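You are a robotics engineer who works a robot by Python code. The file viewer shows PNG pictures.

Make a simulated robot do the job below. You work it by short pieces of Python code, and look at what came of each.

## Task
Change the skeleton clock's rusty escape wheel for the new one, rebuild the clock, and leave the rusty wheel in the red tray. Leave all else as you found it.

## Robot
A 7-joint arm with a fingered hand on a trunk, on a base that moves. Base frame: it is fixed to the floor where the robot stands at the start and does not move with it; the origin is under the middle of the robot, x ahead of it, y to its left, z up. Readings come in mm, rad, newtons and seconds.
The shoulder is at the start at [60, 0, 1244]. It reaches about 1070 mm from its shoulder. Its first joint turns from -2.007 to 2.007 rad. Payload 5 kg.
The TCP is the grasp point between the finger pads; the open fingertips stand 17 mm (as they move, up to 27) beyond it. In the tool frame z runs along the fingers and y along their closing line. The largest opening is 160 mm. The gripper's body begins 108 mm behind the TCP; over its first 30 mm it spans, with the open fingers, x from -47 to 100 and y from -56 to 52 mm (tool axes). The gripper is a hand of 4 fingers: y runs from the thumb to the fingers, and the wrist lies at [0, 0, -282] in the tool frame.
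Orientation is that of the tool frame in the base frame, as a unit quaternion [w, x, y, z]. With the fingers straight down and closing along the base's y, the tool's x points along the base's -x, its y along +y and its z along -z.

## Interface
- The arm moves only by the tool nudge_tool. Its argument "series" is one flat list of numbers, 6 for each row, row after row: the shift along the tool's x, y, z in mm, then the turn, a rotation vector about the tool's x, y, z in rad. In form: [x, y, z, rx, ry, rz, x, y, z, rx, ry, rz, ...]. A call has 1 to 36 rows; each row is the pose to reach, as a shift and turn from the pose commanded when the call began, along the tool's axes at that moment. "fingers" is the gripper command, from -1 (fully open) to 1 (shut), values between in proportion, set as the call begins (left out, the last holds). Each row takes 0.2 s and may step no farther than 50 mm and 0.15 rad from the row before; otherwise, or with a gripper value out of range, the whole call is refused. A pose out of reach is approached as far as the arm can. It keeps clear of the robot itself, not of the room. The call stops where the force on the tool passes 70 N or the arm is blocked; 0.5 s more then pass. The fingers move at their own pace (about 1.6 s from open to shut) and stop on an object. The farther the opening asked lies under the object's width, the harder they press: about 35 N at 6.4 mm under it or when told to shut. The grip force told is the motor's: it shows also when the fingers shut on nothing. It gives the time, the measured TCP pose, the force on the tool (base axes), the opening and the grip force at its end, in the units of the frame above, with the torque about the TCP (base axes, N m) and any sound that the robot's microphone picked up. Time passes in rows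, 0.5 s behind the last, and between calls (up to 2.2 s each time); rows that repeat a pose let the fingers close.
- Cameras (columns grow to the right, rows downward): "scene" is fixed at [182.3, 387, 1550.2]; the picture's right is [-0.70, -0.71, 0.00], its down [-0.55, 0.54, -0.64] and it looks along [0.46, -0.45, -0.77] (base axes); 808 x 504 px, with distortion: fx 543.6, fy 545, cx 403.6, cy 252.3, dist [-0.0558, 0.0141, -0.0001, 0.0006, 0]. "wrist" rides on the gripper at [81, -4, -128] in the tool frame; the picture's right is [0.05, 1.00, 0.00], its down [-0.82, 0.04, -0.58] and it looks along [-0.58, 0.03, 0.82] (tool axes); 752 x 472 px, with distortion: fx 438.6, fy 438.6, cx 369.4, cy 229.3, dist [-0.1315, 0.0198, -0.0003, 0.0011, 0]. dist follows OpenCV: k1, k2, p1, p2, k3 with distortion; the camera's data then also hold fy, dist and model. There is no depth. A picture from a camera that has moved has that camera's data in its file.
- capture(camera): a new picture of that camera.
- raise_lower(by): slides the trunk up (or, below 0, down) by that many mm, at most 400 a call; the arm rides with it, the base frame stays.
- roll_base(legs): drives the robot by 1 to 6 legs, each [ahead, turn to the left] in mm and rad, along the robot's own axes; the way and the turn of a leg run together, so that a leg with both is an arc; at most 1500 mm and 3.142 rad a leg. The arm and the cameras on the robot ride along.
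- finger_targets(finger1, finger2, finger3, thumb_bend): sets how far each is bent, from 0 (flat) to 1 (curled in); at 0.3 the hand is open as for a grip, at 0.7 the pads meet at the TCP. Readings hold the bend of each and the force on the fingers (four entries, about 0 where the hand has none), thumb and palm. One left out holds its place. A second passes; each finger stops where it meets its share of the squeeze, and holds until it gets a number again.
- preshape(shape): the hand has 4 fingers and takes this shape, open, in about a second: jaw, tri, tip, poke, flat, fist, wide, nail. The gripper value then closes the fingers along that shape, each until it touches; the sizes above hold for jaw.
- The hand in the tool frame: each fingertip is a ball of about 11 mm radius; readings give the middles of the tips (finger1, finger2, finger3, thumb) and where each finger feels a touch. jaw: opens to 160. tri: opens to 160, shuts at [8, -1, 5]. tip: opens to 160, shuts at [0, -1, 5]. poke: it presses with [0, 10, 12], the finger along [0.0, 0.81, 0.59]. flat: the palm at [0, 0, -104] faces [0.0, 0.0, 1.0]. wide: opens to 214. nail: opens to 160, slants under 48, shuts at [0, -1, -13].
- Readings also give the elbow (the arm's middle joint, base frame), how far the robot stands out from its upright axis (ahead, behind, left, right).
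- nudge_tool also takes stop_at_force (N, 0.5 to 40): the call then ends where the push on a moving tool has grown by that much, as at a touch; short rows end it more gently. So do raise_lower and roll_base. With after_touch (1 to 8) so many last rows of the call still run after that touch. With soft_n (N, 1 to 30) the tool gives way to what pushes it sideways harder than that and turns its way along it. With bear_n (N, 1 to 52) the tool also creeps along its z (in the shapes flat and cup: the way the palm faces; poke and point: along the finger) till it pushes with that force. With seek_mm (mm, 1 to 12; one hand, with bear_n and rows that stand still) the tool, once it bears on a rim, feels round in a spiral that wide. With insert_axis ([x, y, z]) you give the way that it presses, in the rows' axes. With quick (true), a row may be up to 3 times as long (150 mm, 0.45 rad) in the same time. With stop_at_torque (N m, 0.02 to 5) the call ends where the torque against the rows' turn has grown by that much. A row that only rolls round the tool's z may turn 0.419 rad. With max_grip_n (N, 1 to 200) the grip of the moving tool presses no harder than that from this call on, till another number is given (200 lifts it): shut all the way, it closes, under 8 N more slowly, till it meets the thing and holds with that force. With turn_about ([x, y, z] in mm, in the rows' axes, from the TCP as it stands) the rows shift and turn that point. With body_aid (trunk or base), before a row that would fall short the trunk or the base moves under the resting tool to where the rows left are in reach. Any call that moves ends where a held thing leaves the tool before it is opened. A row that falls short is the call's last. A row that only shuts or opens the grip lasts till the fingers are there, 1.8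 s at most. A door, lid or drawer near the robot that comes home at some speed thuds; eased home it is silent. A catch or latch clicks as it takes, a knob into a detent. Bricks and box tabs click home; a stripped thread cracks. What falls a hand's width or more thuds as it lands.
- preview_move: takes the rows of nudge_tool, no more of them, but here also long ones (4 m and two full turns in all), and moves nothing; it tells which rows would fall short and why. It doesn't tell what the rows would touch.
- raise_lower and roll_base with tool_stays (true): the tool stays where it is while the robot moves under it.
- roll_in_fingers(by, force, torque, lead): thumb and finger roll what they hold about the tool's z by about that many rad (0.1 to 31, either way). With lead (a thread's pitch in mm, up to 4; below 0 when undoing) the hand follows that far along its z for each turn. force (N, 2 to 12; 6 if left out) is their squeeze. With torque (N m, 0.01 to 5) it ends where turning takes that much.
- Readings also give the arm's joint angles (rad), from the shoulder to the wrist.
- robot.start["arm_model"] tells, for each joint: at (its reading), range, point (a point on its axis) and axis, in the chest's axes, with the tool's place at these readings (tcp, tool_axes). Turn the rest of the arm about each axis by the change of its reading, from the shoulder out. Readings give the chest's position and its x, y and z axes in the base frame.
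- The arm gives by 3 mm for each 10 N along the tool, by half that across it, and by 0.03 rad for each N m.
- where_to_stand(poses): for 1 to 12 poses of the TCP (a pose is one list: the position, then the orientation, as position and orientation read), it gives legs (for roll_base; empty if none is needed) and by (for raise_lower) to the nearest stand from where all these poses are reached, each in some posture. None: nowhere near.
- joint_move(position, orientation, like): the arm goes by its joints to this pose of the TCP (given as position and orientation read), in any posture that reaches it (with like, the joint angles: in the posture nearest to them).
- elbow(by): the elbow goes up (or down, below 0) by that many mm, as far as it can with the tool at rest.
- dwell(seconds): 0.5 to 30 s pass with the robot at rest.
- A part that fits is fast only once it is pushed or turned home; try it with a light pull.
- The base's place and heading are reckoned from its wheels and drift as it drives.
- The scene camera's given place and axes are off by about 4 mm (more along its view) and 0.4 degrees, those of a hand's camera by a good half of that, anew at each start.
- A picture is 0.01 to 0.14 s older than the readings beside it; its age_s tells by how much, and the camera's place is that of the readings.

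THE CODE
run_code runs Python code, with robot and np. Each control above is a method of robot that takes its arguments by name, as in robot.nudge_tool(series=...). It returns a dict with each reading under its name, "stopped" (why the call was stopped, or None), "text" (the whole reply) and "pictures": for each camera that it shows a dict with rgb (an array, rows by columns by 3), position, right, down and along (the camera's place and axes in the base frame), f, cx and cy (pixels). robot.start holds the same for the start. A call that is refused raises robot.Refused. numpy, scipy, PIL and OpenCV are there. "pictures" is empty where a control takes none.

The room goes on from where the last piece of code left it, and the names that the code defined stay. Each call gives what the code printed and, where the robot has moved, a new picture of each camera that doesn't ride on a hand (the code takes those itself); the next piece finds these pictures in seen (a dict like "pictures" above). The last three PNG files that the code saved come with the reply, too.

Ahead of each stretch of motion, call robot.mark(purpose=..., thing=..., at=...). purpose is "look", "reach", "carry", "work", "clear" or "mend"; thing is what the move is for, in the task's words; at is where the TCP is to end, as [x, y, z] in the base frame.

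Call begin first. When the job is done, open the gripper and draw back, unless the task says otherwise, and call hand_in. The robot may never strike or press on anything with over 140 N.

Request:
begin()

```text
The code runs in /workdir/runs/start0.
t: 0.0
position: [439.4, -282.1, 957.6]
orientation: [0.001, 0.0, 1.0, 0.0]
force: [0.8, 0.0, 0.9]
wrist_torque: [0.03, 0.0, -0.01]
finger_gap: 159.9
grasp_force: 0.0
shape: jaw
bend: [0.3, 0.3, 0.3, 0.3]
finger forces: [0.1, 0.1, 0.1, 0.0, 0.0, 0.0]
fingertips: [[29.4, 89.9, 7.6], [0.3, 90.6, 6.7], [-30.0, 90.1, 5.9], [-0.1, -91.7, 4.0]]
joint angles: [0.792, 0.552, 0.176, 2.053, -0.34, 0.639, -2.227]
elbow: [231.2, -162.5, 1554.0]
trunk travel left (down, up): [-853.0, 137.0]
robot x, y, heading: [-3.9, -0.0, -0.003]
stands out: [504.0, 302.0, 345.0, 390.0]
chest position: [0.8, -0.8, 1243.1]
chest axes: [[1.0, 0.0, 0.0], [0.0, 1.0, 0.0], [0.0, 0.0, 1.0]]
at 0 s; pictures: scene
```

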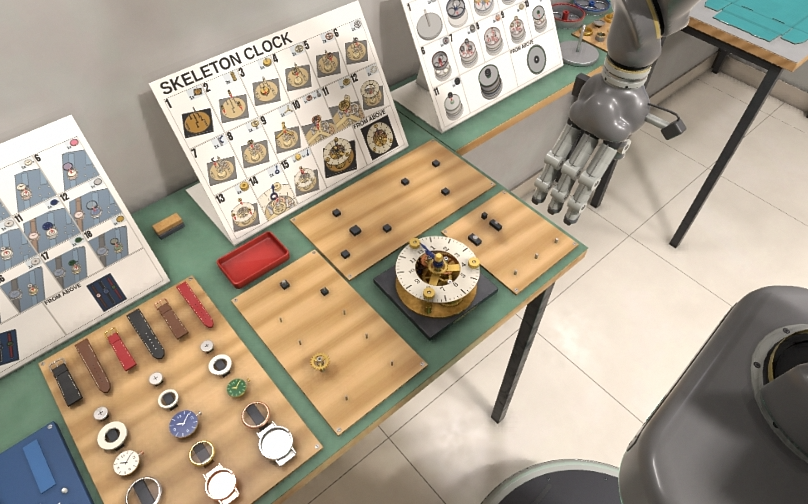

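```python
import numpy as np, cv2, json
from PIL import Image
print({k:(v if k!='pictures' else list(v.keys())) for k,v in robot.start.items()})
p=robot.start['pictures']['scene']
print({k:v for k,v in p.items() if k!='rgb'})
def crop(pic,x0,y0,x1,y1,s,name):
    im=Image.fromarray(pic['rgb'] if isinstance(pic,dict) else pic).crop((x0,y0,x1,y1)).resize((int((x1-x0)*s),int((y1-y0)*s)),Image.LANCZOS); im.save(name)
crop(p,140,0,420,250,5,'a.png')
crop(p,220,130,600,440,4,'b.png')
w=robot.capture(camera='wrist')
print(w['text'])
Image.fromarray(w['pictures']['wrist']['rgb']).save('c.png')
```

```text
{'stopped': None, 'text': 't: 0.0\nposition: [439.4, -282.1, 957.6]\norientation: [0.001, 0.0, 1.0, 0.0]\nforce: [0.8, 0.0, 0.9]\nwrist_torque: [0.03, 0.0, -0.01]\nfinger_gap: 159.9\ngrasp_force: 0.0\nshape: jaw\nbend: [0.3, 0.3, 0.3, 0.3]\nfinger forces: [0.1, 0.1, 0.1, 0.0, 0.0, 0.0]\nfingertips: [[29.4, 89.9, 7.6], [0.3, 90.6, 6.7], [-30.0, 90.1, 5.9], [-0.1, -91.7, 4.0]]\njoint angles: [0.792, 0.552, 0.176, 2.053, -0.34, 0.639, -2.227]\nelbow: [231.2, -162.5, 1554.0]\ntrunk travel left (down, up): [-853.0, 137.0]\nrobot x, y, heading: [-3.9, -0.0, -0.003]\nstands out: [504.0, 302.0, 345.0, 390.0]\nchest position: [0.8, -0.8, 1243.1]\nchest axes: [[1.0, 0.0, 0.0], [0.0, 1.0, 0.0], [0.0, 0.0, 1.0]]', 't': 0.0, 'position': [439.4, -282.1, 957.6], 'orientation': [0.001, 0.0, 1.0, 0.0], 'force': [0.8, 0.0, 0.9], 'wrist_torque': [0.03, 0.0, -0.01], 'finger_gap': 159.9, 'grasp_force': 0.0, 'shape': 'jaw', 'bend': [0.3, 0.3, 0.3, 0.3], 'finger forces': [0.1, 0.1, 0.1, 0.0, 0.0, 0.0], 'fingertips': [[29.4, 89.9, 7.6], [0.3, 90.6, 6.7], [-30.0, 90.1, 5.9], [-0.1, -91.7, 4.0]], 'joint angles': [0.792, 0.552, 0.176, 2.053, -0.34, 0.639, -2.227], 'elbow': [231.2, -162.5, 1554.0], 'trunk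 travel left (down, up)': [-853.0, 137.0], 'robot x, y, heading': [-3.9, -0.0, -0.003], 'stands out': [504.0, 302.0, 345.0, 390.0], 'chest position': [0.8, -0.8, 1243.1], 'chest axes': [[1.0, 0.0, 0.0], [0.0, 1.0, 0.0], [0.0, 0.0, 1.0]], 'pictures': ['scene', 'wrist'], 'arm_model': {'at': [0.7929, 0.55135, 0.1761, 2.05286, -0.34016, 0.63949, -2.22687], 'range': [[-1.95477, 1.95477], [-0.31416, 2.70526], [-2.56563, 2.56563], [0.03491, 2.56563], [-2.86234, 2.86234], [-2.86234, 2.86234], [-3.00197, 3.00197]], 'point': [[59.9, 0.1, -99.9], [59.9, 0.1, 0.1], [102.6, -43.2, 98.9], [230.4, -163.1, 309.2], [314.4, -216.0, 222.5], [437.8, -282.2, -5.3], [437.8, -282.2, -75.3]], 'axis': [[0.0, 0.0, -1.0], [0.7124, 0.7018, 0.0], [0.3676, -0.3732, 0.8518], [0.5967, 0.7972, 0.0917], [0.4616, -0.2475, -0.8519], [0.5283, 0.6861, -0.5002], [0.0, 0.0, -1.0]], 'slides': [False, False, False, False, False, False, False], 'tcp': [437.8, -282.2, -287.0], 'tool_axes': [[-1.0, 0.0001, 0.0], [0.0001, 1.0, 0.0], [0.0, 0.0, -1.0]]}}
{'position': array([ 182.3,  387. , 1550.2]), 'right': array([-0.7019, -0.7123,  0.    ]), 'down': array([-0.5479,  0.5399, -0.639 ]), 'along': array([ 0.4552, -0.4486, -0.7692]), 'f': 543.6, 'cx': 403.6, 'cy': 252.3, 'fy': 545.0, 'dist': array([-0.0558,  0.0141, -0.0001,  0.0006,  0.    ]), 'model': 'radial', 'age_s': 0.135}
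taken
at 0 s; pictures: a.png, b.png, c.png
```

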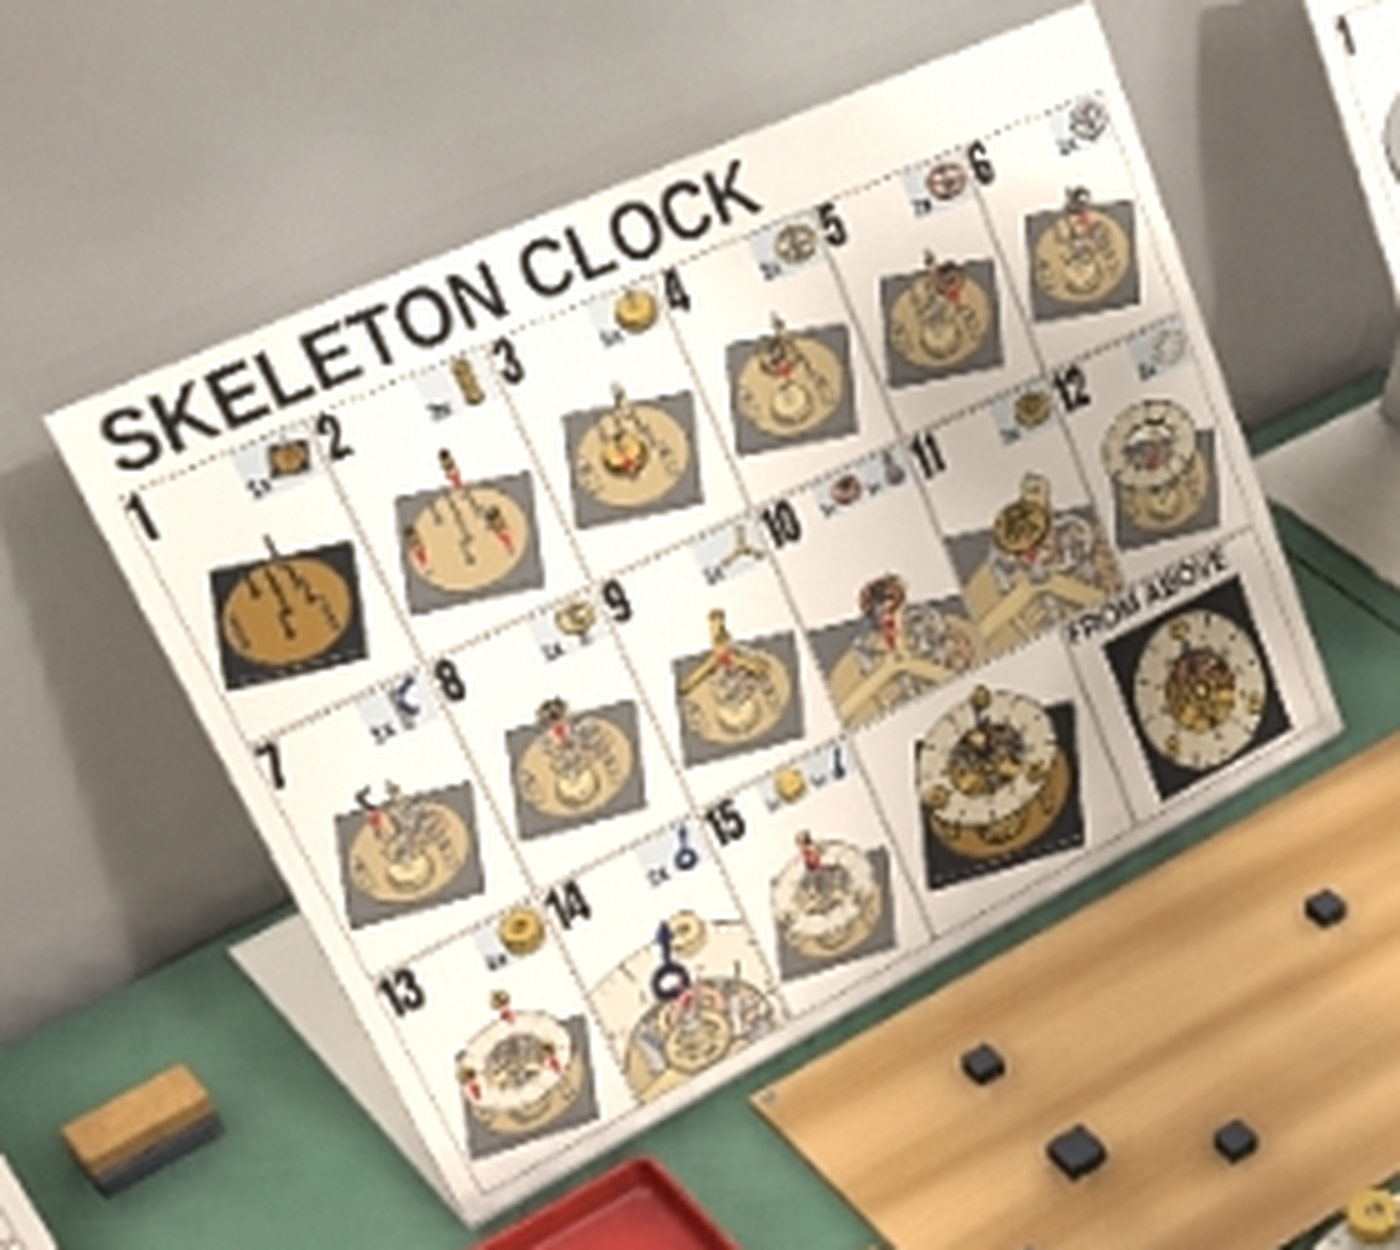

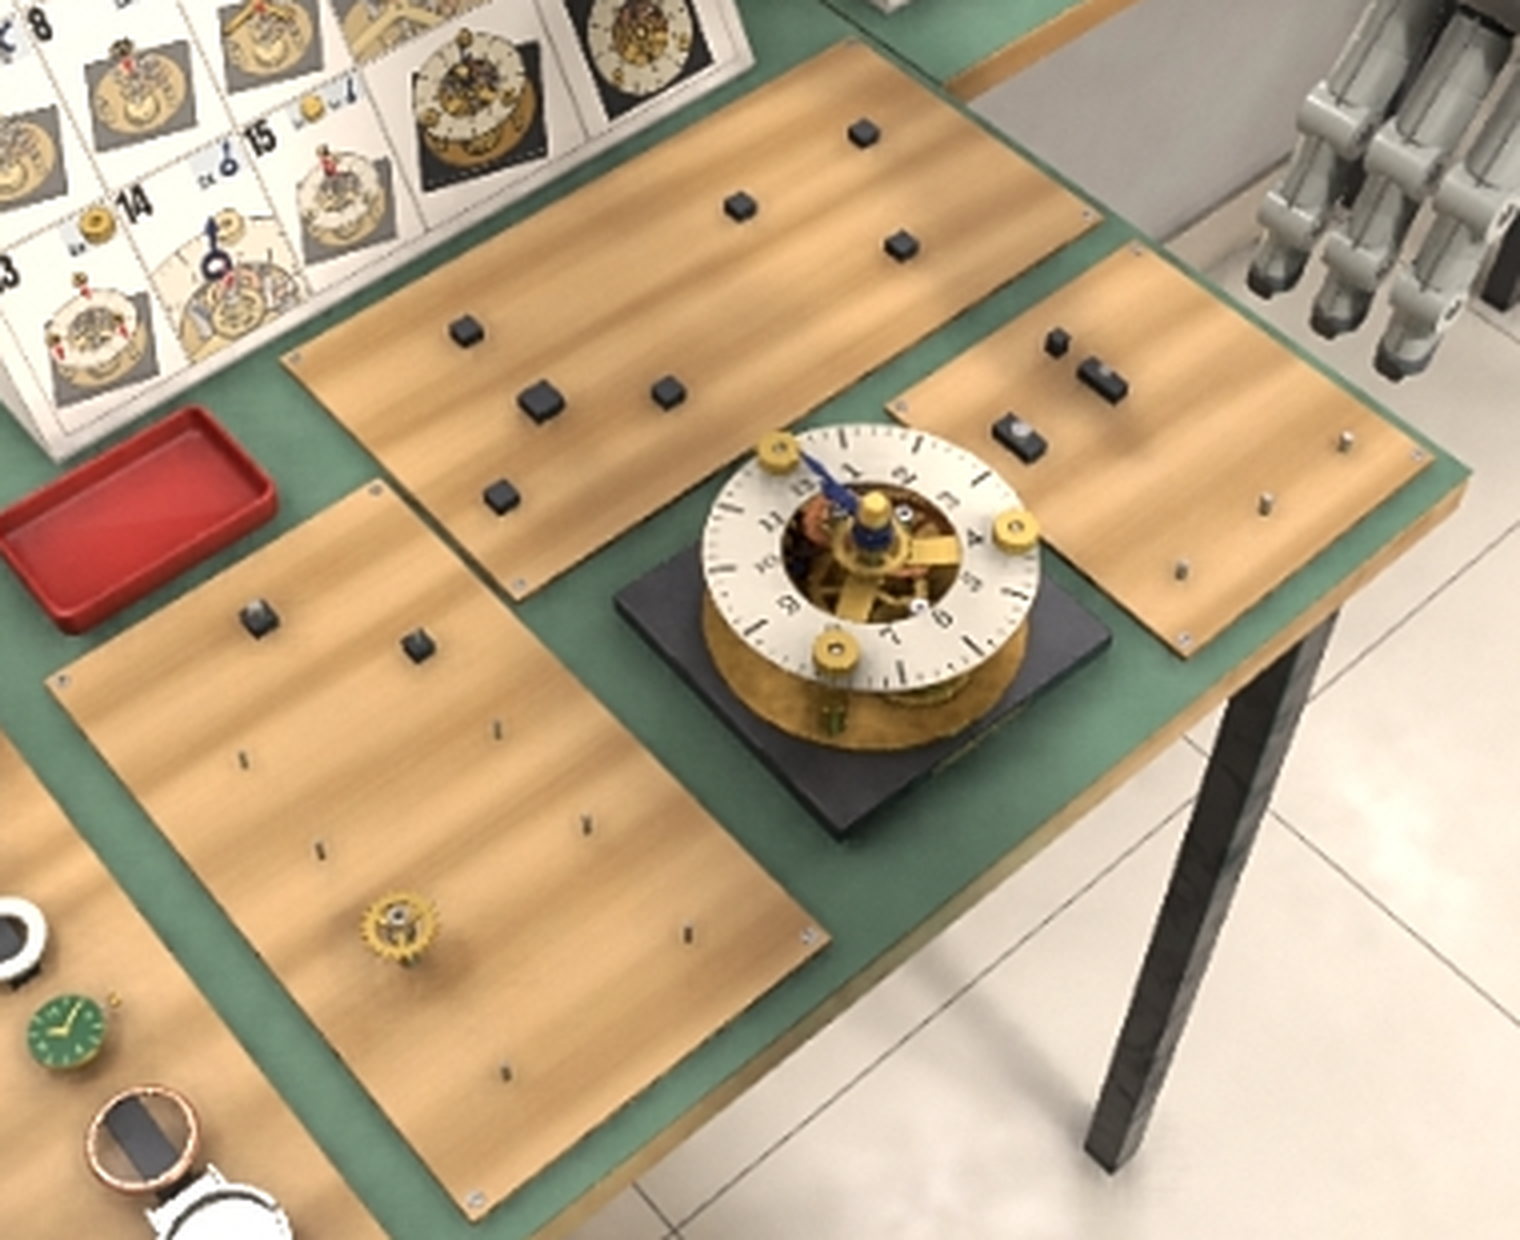

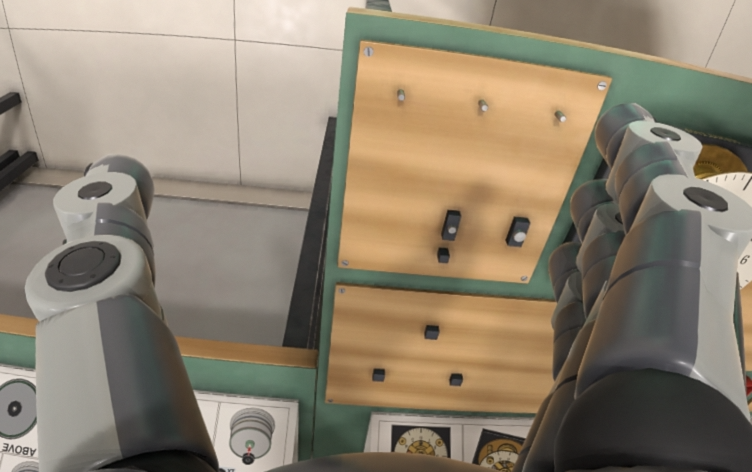

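```python
from scipy.spatial.transform import Rotation as Rot
def KD(p):
    K=np.array([[p['f'],0,p['cx']],[0,p.get('fy',p['f']),p['cy']],[0,0,1.]]); return K,np.array(p['dist'],float)
def Rc(p):
    R=np.array([p['right'],p['down'],p['along']],float).T
    U,_,Vt=np.linalg.svd(R); return U@Vt
def ray(p,u,v):
    K,D=KD(p)
    n=cv2.undistortPointsIter(np.array([[[u,v]]],float),K,D,None,None,(cv2.TERM_CRITERIA_COUNT|cv2.TERM_CRITERIA_EPS,100,1e-10))[0,0]
    d=Rc(p)@np.array([n[0],n[1],1.]); return np.array(p['position'],float),d/np.linalg.norm(d)
def onz(p,u,v,z):
    o,d=ray(p,u,v); return o+d*(z-o[2])/d[2]
def proj(p,X):
    K,D=KD(p); X=np.atleast_2d(np.array(X,float)); Xc=(X-np.array(p['position']))@Rc(p)
    uv=cv2.projectPoints(Xc,np.zeros(3),np.zeros(3),K,D)[0][:,0]
    return uv if len(uv)>1 else uv[0]
def tri(*obs):
    A=np.zeros((3,3));b=np.zeros(3);rs=[]
    for p,u,v in obs:
        o,d=ray(p,u,v); M=np.eye(3)-np.outer(d,d); A+=M;b+=M@o; rs.append((o,M))
    X=np.linalg.solve(A,b); return X,[round(float(np.linalg.norm(M@(X-o))),2) for o,M in rs]
np.set_printoptions(precision=2,suppress=True,linewidth=160)
S0=robot.start['pictures']['scene']; W0=w['pictures']['wrist']
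print({k:v for k,v in W0.items() if k!='rgb'})
def b(u,v): return (220+u/4-0.5,130+v/4-0.5)
pairs={'screw FR':(b(1418,455),(368,51)),'screw FL':(b(1184,638),(601,86)),'screw BR':(b(1137,251),(345,263)),'screw BL':(b(900,407),(524,279)),'bk screw':(b(1087,215),(342,291)),
'pin1':(b(1346,437),(401,97)),'pin2':(b(1265,500),(484,107)),'pin3':(b(1181,567),(562,119))}
for k,(s,ww) in pairs.items(): print(k,tri((S0,*s),(W0,*ww)))
crop(W0,330,20,630,420,3.4,'c.png')
crop(S0,380,220,500,330,10,'b.png')
```

```text
{'position': array([ 356.6, -286.3, 1085.4]), 'right': array([-0.05,  1.  ,  0.  ]), 'down': array([0.81, 0.04, 0.58]), 'along': array([ 0.58,  0.03, -0.82]), 'f': 438.6, 'cx': 369.4, 'cy': 229.3, 'fy': 438.6, 'dist': array([-0.13,  0.02, -0.  ,  0.  ,  0.  ]), 'model': 'radial', 'age_s': 0.136}
screw FR (array([ 420.93, -283.77,  804.  ]), [0.61, 0.61])
screw FL (array([ 432.55, -127.11,  802.94]), [1.17, 1.17])
screw BR (array([ 592.93, -294.85,  804.2 ]), [1.5, 1.5])
screw BL (array([ 605.89, -137.47,  802.12]), [1.75, 1.75])
bk screw (array([ 626.41, -297.17,  803.55]), [2.06, 2.06])
pin1 (array([ 446.94, -261.49,  812.6 ]), [0.97, 0.97])
pin2 (array([ 450.98, -206.63,  810.89]), [1.22, 1.22])
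pin3 (array([ 454.98, -151.37,  809.8 ]), [0.69, 0.69])
at 0 s; pictures: c.png, b.png
```

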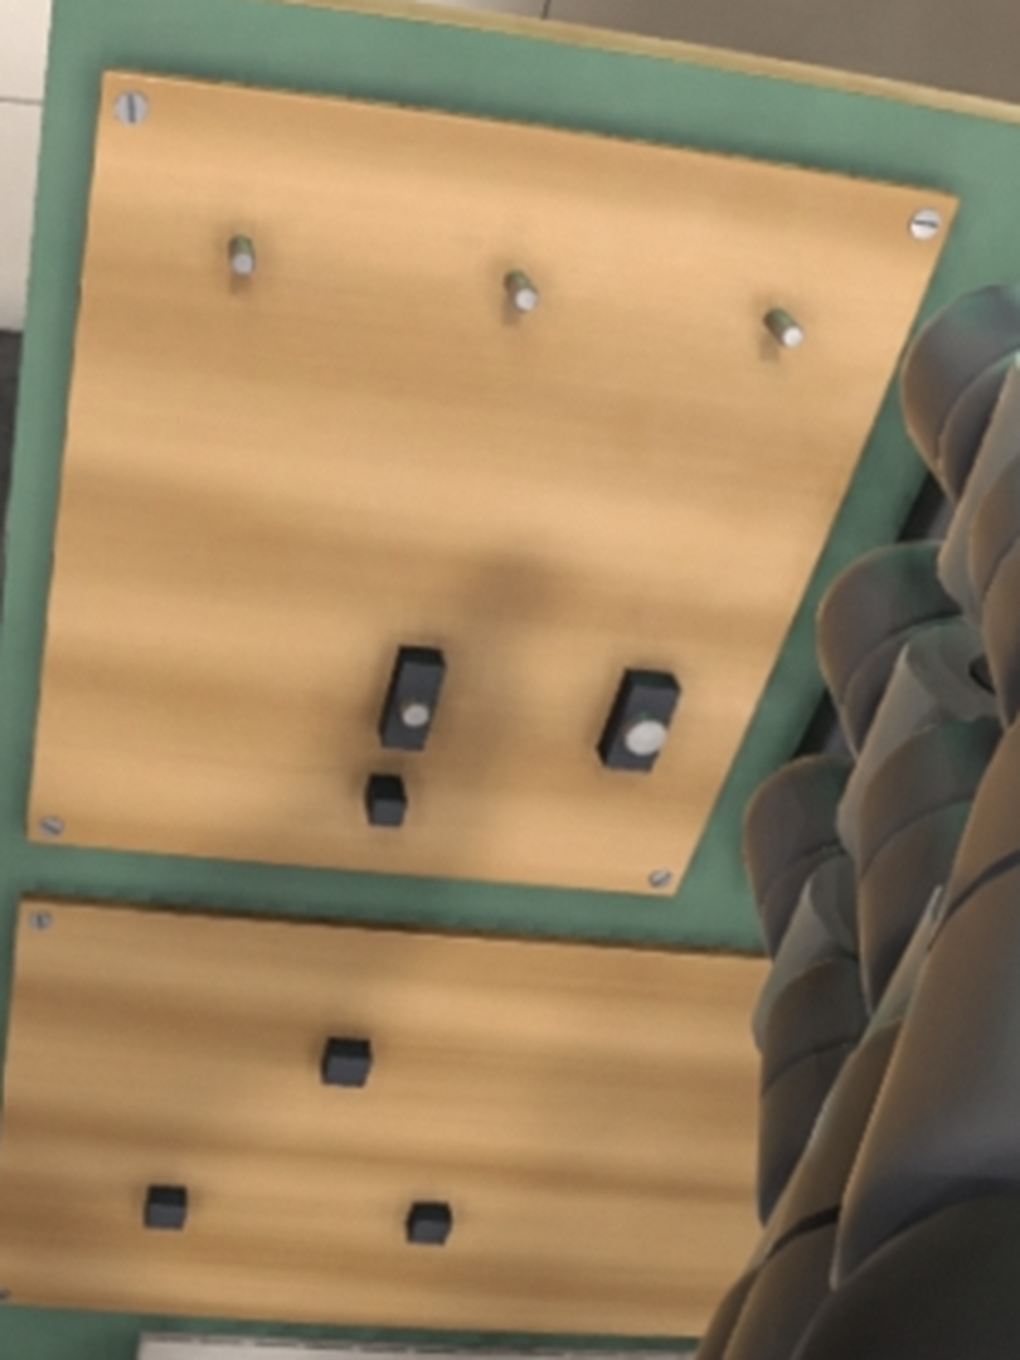

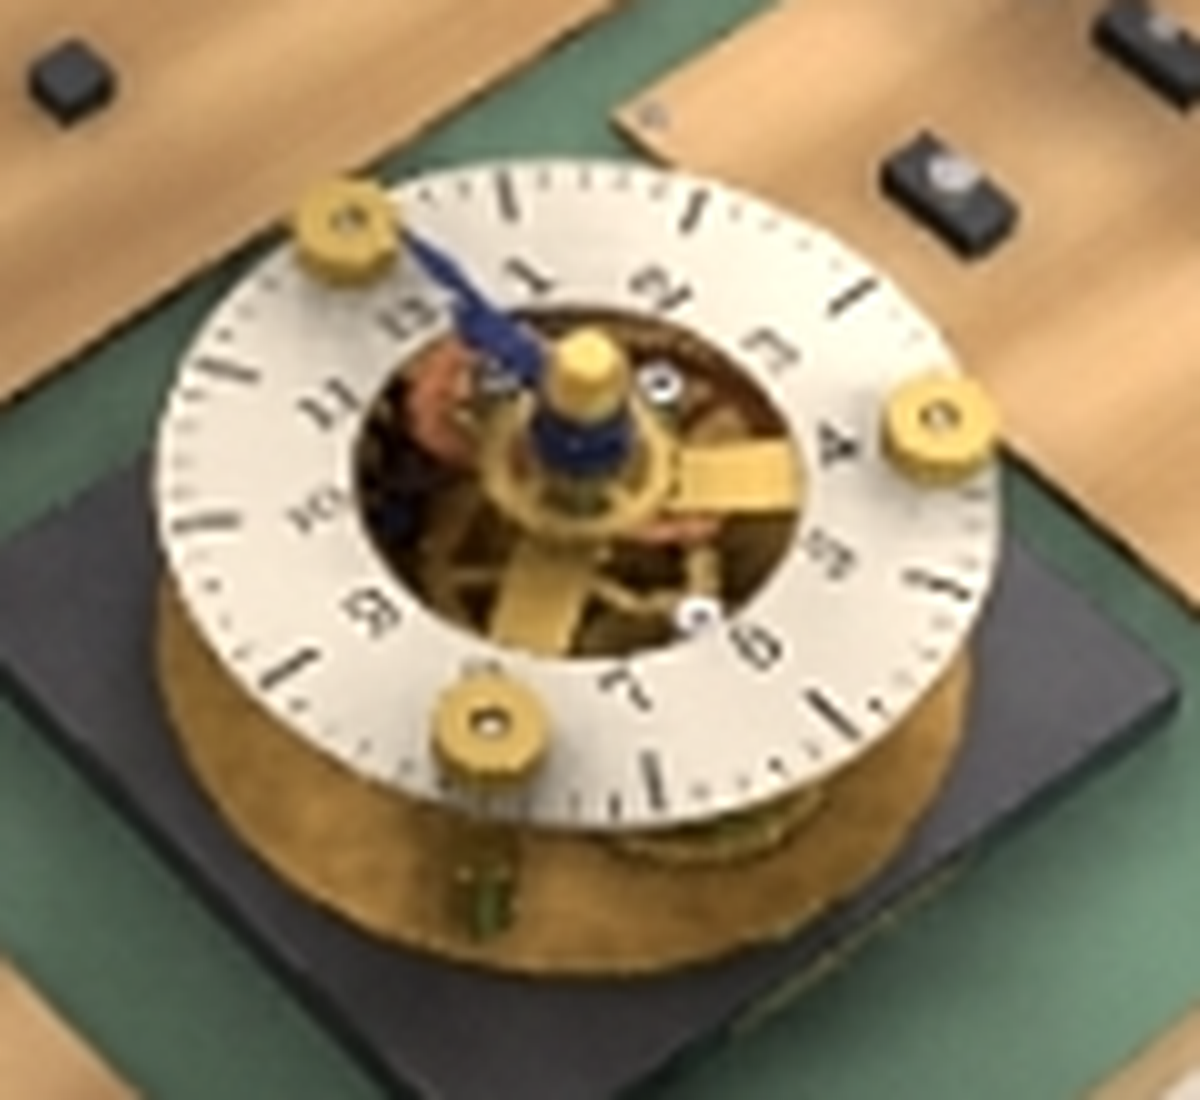

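```python
def topview(p,z,x0,x1,y0,y1,s,name=None,grid=50,interp=cv2.INTER_CUBIC):
    # picture: up=+x, left=+y
    xs=np.arange(x1,x0,-1/s); ys=np.arange(y1,y0,-1/s)
    X,Y=np.meshgrid(xs,ys,indexing='ij'); P=np.stack([X,Y,np.full_like(X,z)],-1).reshape(-1,3)
    K,D=KD(p); Xc=(P-np.array(p['position']))@Rc(p); x=Xc[:,0]/Xc[:,2]; y=Xc[:,1]/Xc[:,2]; r2=x*x+y*y
    f=1+D[0]*r2+D[1]*r2*r2+D[4]*r2**3
    xd=x*f+2*D[2]*x*y+D[3]*(r2+2*x*x); yd=y*f+D[2]*(r2+2*y*y)+2*D[3]*x*y
    u=(K[0,0]*xd+K[0,2]).reshape(X.shape).astype(np.float32); v=(K[1,1]*yd+K[1,2]).reshape(X.shape).astype(np.float32)
    im=cv2.remap(np.ascontiguousarray(p['rgb']),u,v,interp)
    if grid:
        for gx in np.arange(np.ceil(x0/grid)*grid,x1,grid):
            r=int(round((x1-gx)*s)); im[r:r+1,::3]=(0,255,255); cv2.putText(im,'%g'%gx,(2,r-2),0,0.45,(255,0,0),1)
        for gy in np.arange(np.ceil(y0/grid)*grid,y1,grid):
            c=int(round((y1-gy)*s)); im[::3,c:c+1]=(0,255,255); cv2.putText(im,'%g'%gy,(c+2,12),0,0.45,(255,0,0),1)
    if name: Image.fromarray(im).save(name)
    return im
topview(S0,803,380,900,-330,400,2,'a.png')
def a(u,v): return (140+u/5-0.5,v/5-0.5)
src=np.float32([a(45,415),a(1090,0),a(1345,730),a(475,1228)])
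H=cv2.getPerspectiveTransform(src,np.float32([[0,0],[1500,0],[1500,1150],[0,1150]]))
Image.fromarray(cv2.warpPerspective(S0['rgb'],H,(1500,1150),flags=cv2.INTER_LANCZOS4)).save('b.png')
print(onz(S0,*a(1345,730),803),onz(S0,*a(475,1228),803),onz(S0,*a(230,948),803))
for z in [850,860,870,880,890]:
    print(z,[onz(S0,380+u/10-.5,220+v/10-.5,z) for u,v in [(348,220),(938,416),(490,720),(590,355)]])
```

```text
[ 828.2  -264.17  803.  ] [852.27 158.31 803.  ] [1047.32  146.98  803.  ]
850 [array([600.84, -51.03, 850.  ]), array([502.3 , -90.16, 850.  ]), array([511.78,   7.05, 850.  ]), array([551.62, -58.68, 850.  ])]
860 [array([594.86, -44.77, 860.  ]), array([497.73, -83.35, 860.  ]), array([507.08,  12.48, 860.  ]), array([546.35, -52.31, 860.  ])]
870 [array([588.88, -38.52, 870.  ]), array([493.16, -76.53, 870.  ]), array([502.37,  17.91, 870.  ]), array([541.08, -45.95, 870.  ])]
880 [array([582.91, -32.26, 880.  ]), array([488.59, -69.72, 880.  ]), array([497.67,  23.33, 880.  ]), array([535.8 , -39.58, 880.  ])]
890 [array([576.93, -26.  , 890.  ]), array([484.02, -62.9 , 890.  ]), array([492.96,  28.76, 890.  ]), array([530.53, -33.22, 890.  ])]
at 0 s; pictures: a.png, b.png
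```

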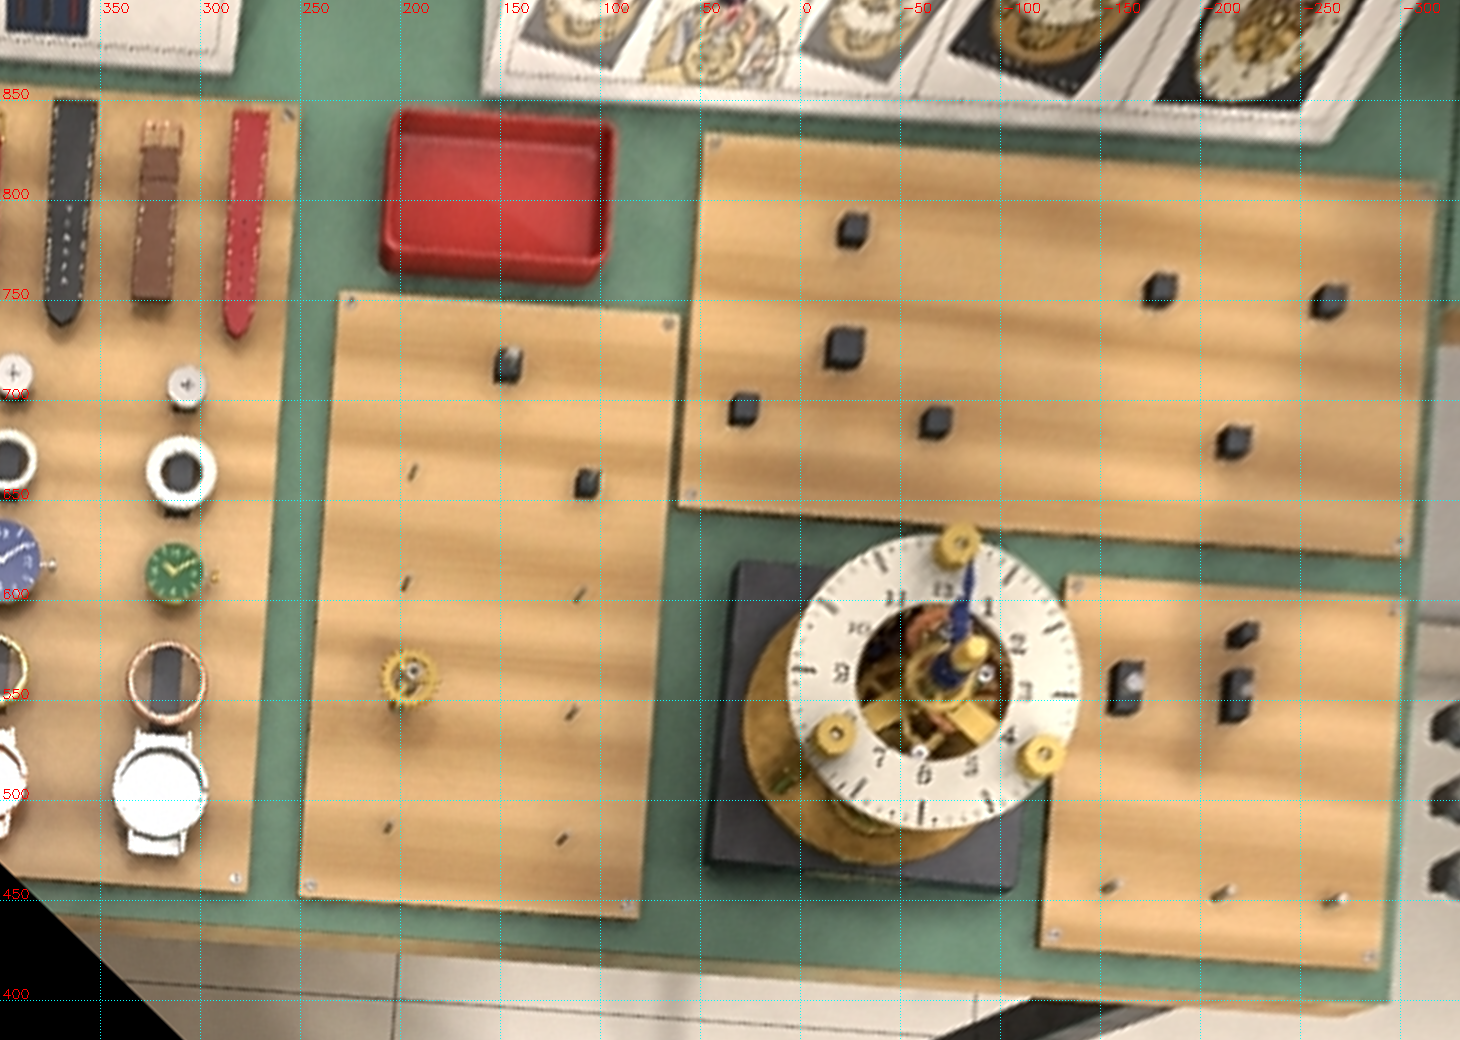

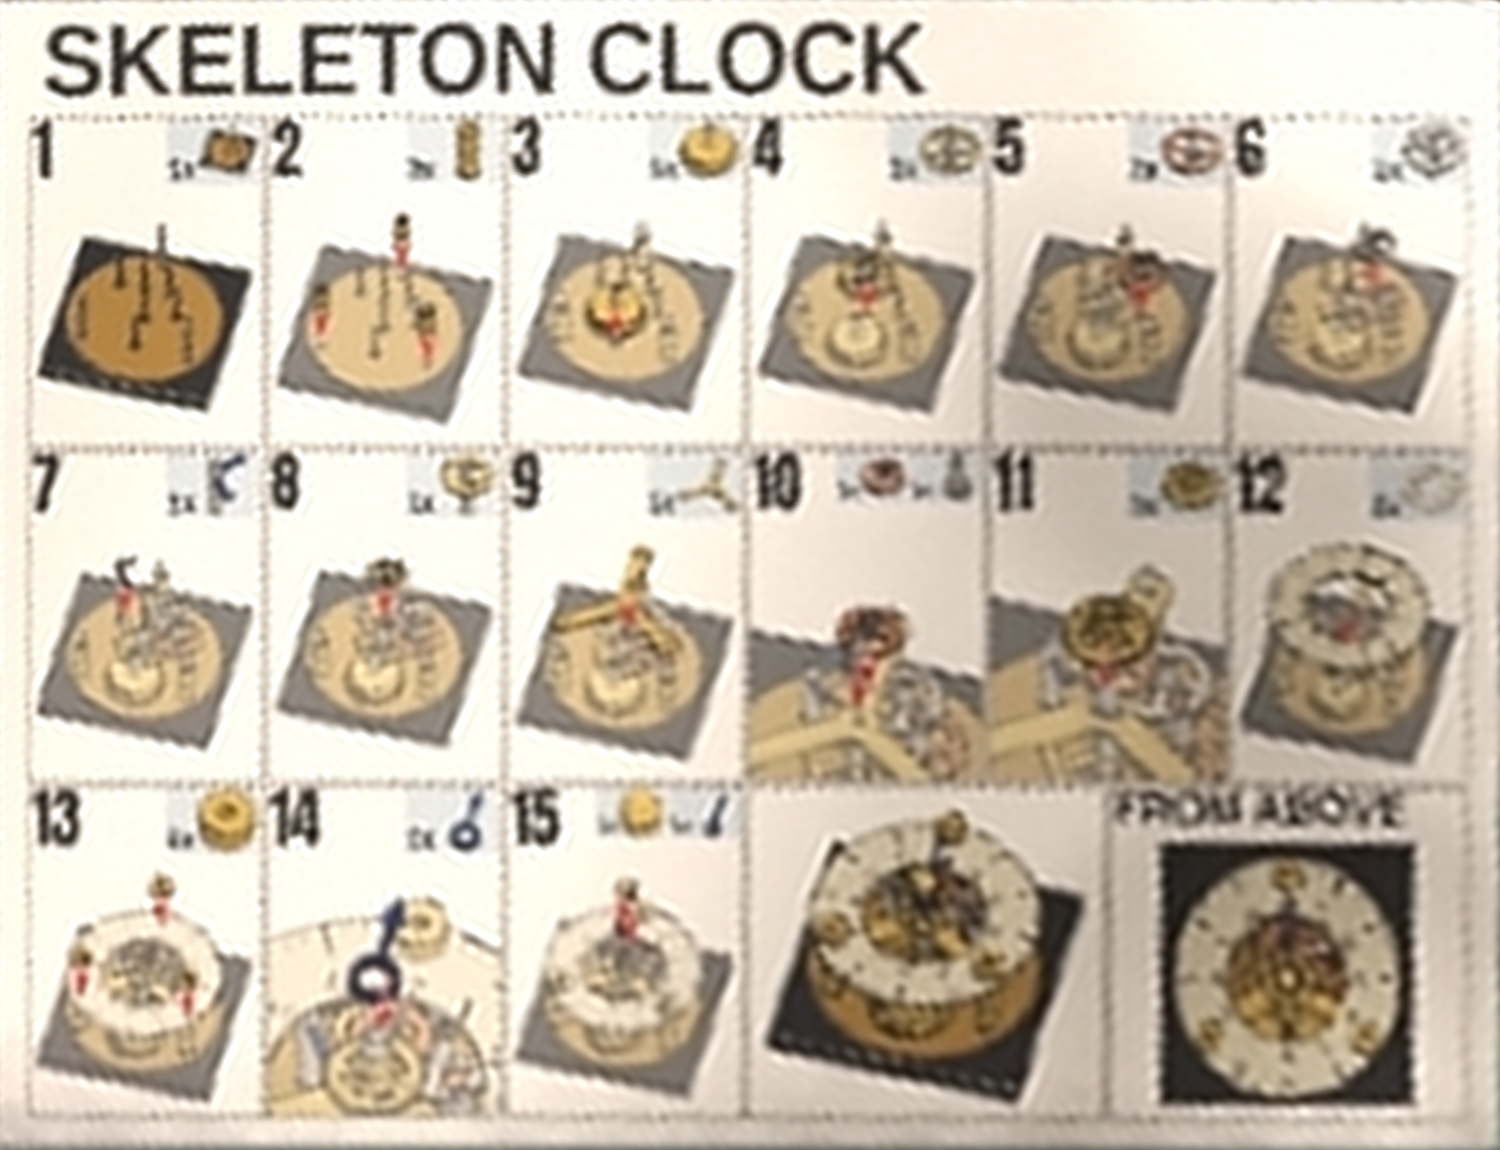

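```python
import pickle, time
def q2R(q): return Rot.from_quat([q[1],q[2],q[3],q[0]]).as_matrix()
R0=np.diag([-1.,1,-1])
def Rdown(yaw=0.,tilt=0.):
    return Rot.from_euler('z',yaw,degrees=True).as_matrix()@Rot.from_euler('y',-tilt,degrees=True).as_matrix()@R0
class St: pass
st=St(); st.p=np.array([438.3,-282.3,957.2]); st.R=R0.copy(); st.last=robot.start; st.log=[]; st.pics={}
def rows_for(poses):
    out=[]
    for p,R in poses:
        out+=list(st.R.T@(np.array(p)-st.p))+list(Rot.from_matrix(st.R.T@R).as_rotvec())
    return [float(x) for x in out]
def brief(r):
    R=q2R(r['orientation']); e=Rot.from_matrix(R@st.R.T).as_rotvec()
    print('t',r['t'],'stop',r['stopped'],'| pos',r['position'],'cmd',st.p,'d',np.array(r['position'])-st.p,'drot',np.round(e*1000),'| F',r['force'],'T',r['wrist_torque'],'gap',r['finger_gap'],'gf',r['grasp_force'],'ff',r['finger forces'])
    known=('t:','position:','orientation:','force:','wrist_torque:','finger_gap:','grasp_force:','shape:','bend:','finger forces:','fingertips:','joint angles:','elbow:','trunk travel','robot x, y','stands out','chest ')
    ex=[l for l in r['text'].split('\n') if not l.startswith(known)]
    if ex: print('   ',' / '.join(ex))
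def send(poses,show=True,**kw):
    r=robot.nudge_tool(series=rows_for(poses),**kw)
    st.p=np.array(poses[-1][0],float); st.R=poses[-1][1].copy(); st.last=r
    st.log.append((st.p.copy(),st.R.copy(),{k:v for k,v in r.items() if k!='pictures'}))
    if show: brief(r)
    return r
def path(wps,R=None,v=38.,w=0.11,blend=25.,nmin=2,acc=14.):
    # smooth path through waypoints (rounded corners), eased at both ends
    R=st.R if R is None else R
    P=[st.p]+[np.array(x,float) for x in wps]
    pts=[P[0]]
    for i in range(1,len(P)-1):
        a_,b_,c_=P[i-1],P[i],P[i+1]; l1=np.linalg.norm(b_-a_); l2=np.linalg.norm(c_-b_)
        if l1<1e-6 or l2<1e-6: continue
        s=b_+(a_-b_)/l1*min(blend,l1/2); e=b_+(c_-b_)/l2*min(blend,l2/2)
        for t in np.linspace(0,1,12): pts.append((1-t)**2*s+2*t*(1-t)*b_+t*t*e)
    pts.append(P[-1]); pts=np.array(pts)
    L=np.r_[0,np.cumsum(np.linalg.norm(np.diff(pts,axis=0),axis=1))]
    rv=Rot.from_matrix(st.R.T@R).as_rotvec(); ang=np.linalg.norm(rv)
    n=int(max(nmin,np.ceil(L[-1]*1.3/v),np.ceil(ang*1.3/w),np.ceil(2*np.sqrt(L[-1]/acc))))
    t=np.linspace(0,1,401); vel=np.clip(np.minimum(t,1-t)/0.23,0,1); s=np.cumsum(vel); s=(s-s[0])/(s[-1]-s[0])
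    out=[]
    for k in range(1,n+1):
        f=np.interp(k/n,t,s)
        p=np.array([np.interp(f*L[-1],L,pts[:,j]) for j in range(3)]) if L[-1]>1e-9 else P[-1]
        out.append((p,st.R@Rot.from_rotvec(rv*f).as_matrix()))
    return out
def go(*wps,R=None,v=38.,w=0.11,blend=25.,nmin=2,acc=14.,**kw):
    return send(path(wps,R,v,w,blend,nmin,acc),**kw)
def snap(name,cam='wrist',save=None):
    p=robot.capture(camera=cam)['pictures'][cam]
    p=dict(p); p['cmd']=(st.p.copy(),st.R.copy()); p['read']={k:v for k,v in st.last.items() if k not in('pictures','text')}
    st.pics[name]=p
    if save: Image.fromarray(p['rgb']).save(save)
    return p
W0=dict(W0); W0['cmd']=(st.p.copy(),st.R.copy()); W0['read']={k:v for k,v in robot.start.items() if k not in('pictures','text')}; st.pics['w0']=W0; st.pics['s0']=S0
tgt=[700,-40,1030]
pp=path([tgt],Rdown(-3.7,29))
print(len(pp),robot.preview_move(series=rows_for(pp))['text'])
robot.mark(purpose='look',thing="the skeleton clock's instruction card",at=tgt)
r=send(pp)
print(r['joint angles'],r['elbow'],list(r['pictures']))
p=snap('card')
Image.fromarray(p['rgb'][::-1,::-1]).resize((1504,944),Image.LANCZOS).save('a.png')
```

```text
13 every row is in reach
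fingertips at the last pose, as now bent (base frame): [[683.0, 51.0, 1009.0], [709.0, 50.0, 1024.0], [735.0, 48.0, 1038.0], [696.0, -132.0, 1026.0]]
t 3.1 stop None | pos [698.5, -40.1, 1028.6] cmd [ 700.  -40. 1030.] d [-1.5 -0.1 -1.4] drot [-4.  3. -0.] | F [1.1, -0.3, 0.8] T [-0.01, -0.05, -0.01] gap 159.9 gf 0.2 ff [0.1, 0.0, 0.0, 0.0, 0.1, 0.1]
    joints allow a turn about the tool's z of: [5.934, -2.269]
[0.103, 0.525, 0.052, 1.944, -0.209, 0.197, -1.471] [287.3, -22.4, 1557.7] []
at 3 s; pictures: scene, a.png
```

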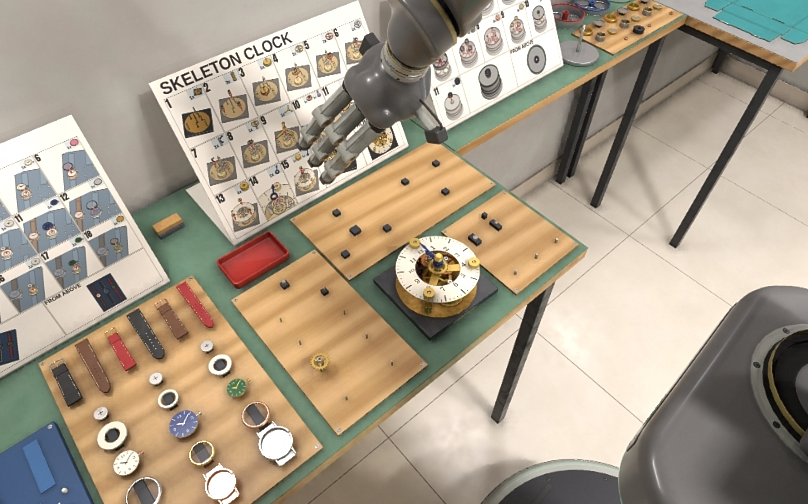

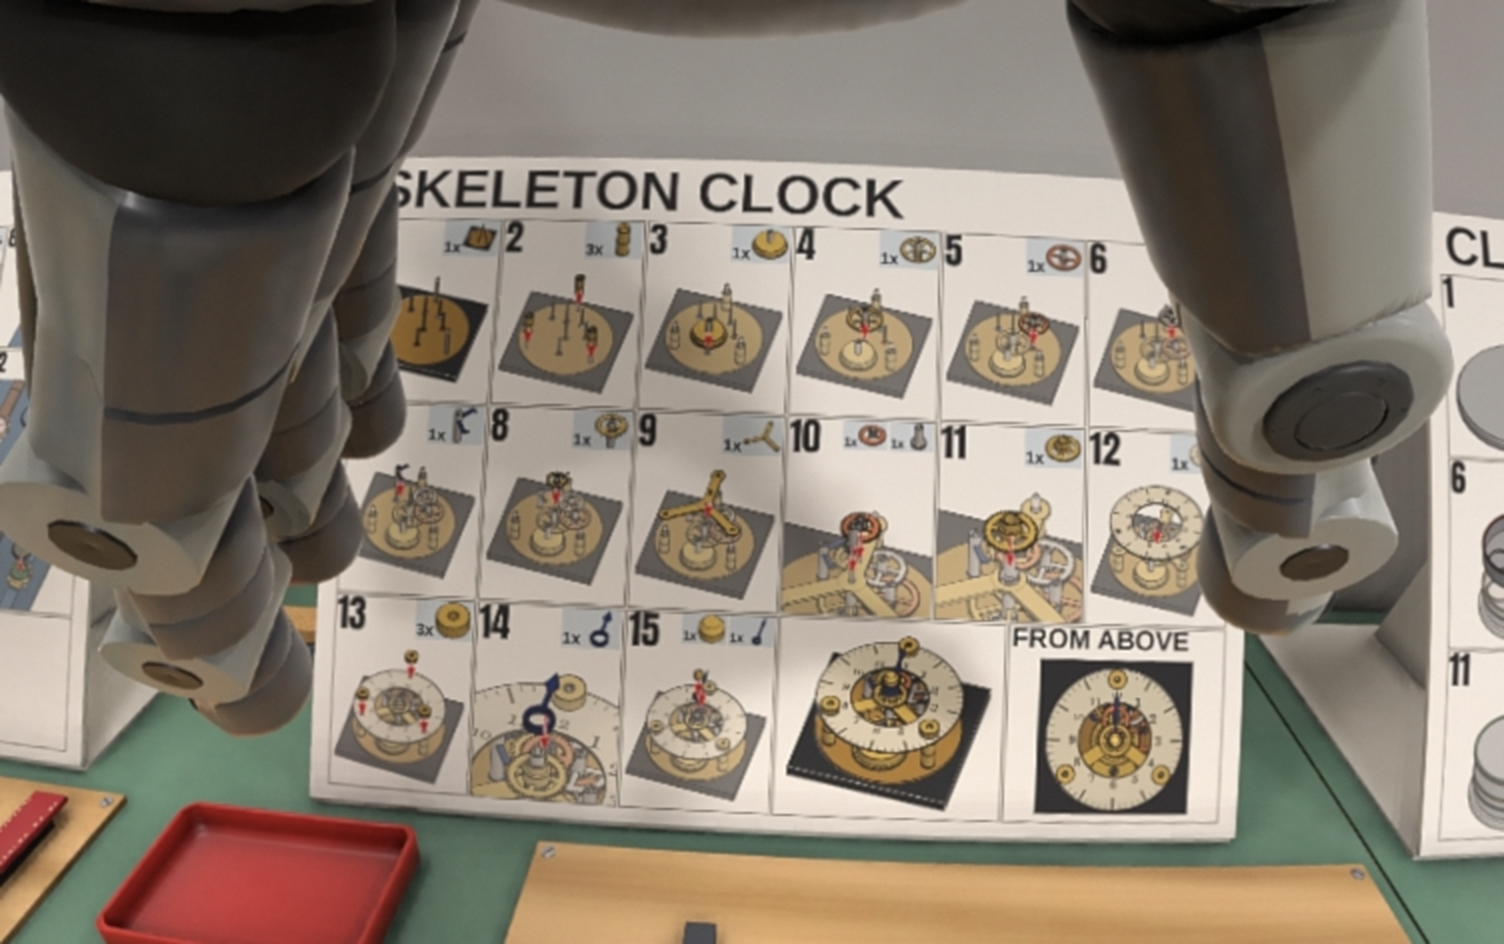

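```python
def snapN(name,n=4,cam='wrist'):
    ps=[robot.capture(camera=cam)['pictures'][cam] for i in range(n)]
    p=dict(ps[-1]); p['rgb']=np.clip(np.mean([q['rgb'].astype(float) for q in ps],0)+.5,0,255).astype(np.uint8)
    p['cmd']=(st.p.copy(),st.R.copy()); p['read']={k:v for k,v in st.last.items() if k not in('pictures','text')}
    st.pics[name]=p; p['spread']=(np.ptp([q['position'] for q in ps],axis=0),float(np.std(ps[0]['rgb'].astype(float)-ps[-1]['rgb'])))
    return p
p=snapN('card'); print(p['spread'],p['position'])
im=p['rgb'][::-1,::-1]
crop(im,165,195,400,405,6,'a.png')
crop(im,380,195,625,415,6,'b.png')
crop(im,195,105,600,215,4,'c.png')
```

```text
(array([0., 0., 0.]), 2.2759831498672045) [ 565.3  -35.5 1102.1]
at 3 s; pictures: a.png, b.png, c.png
```

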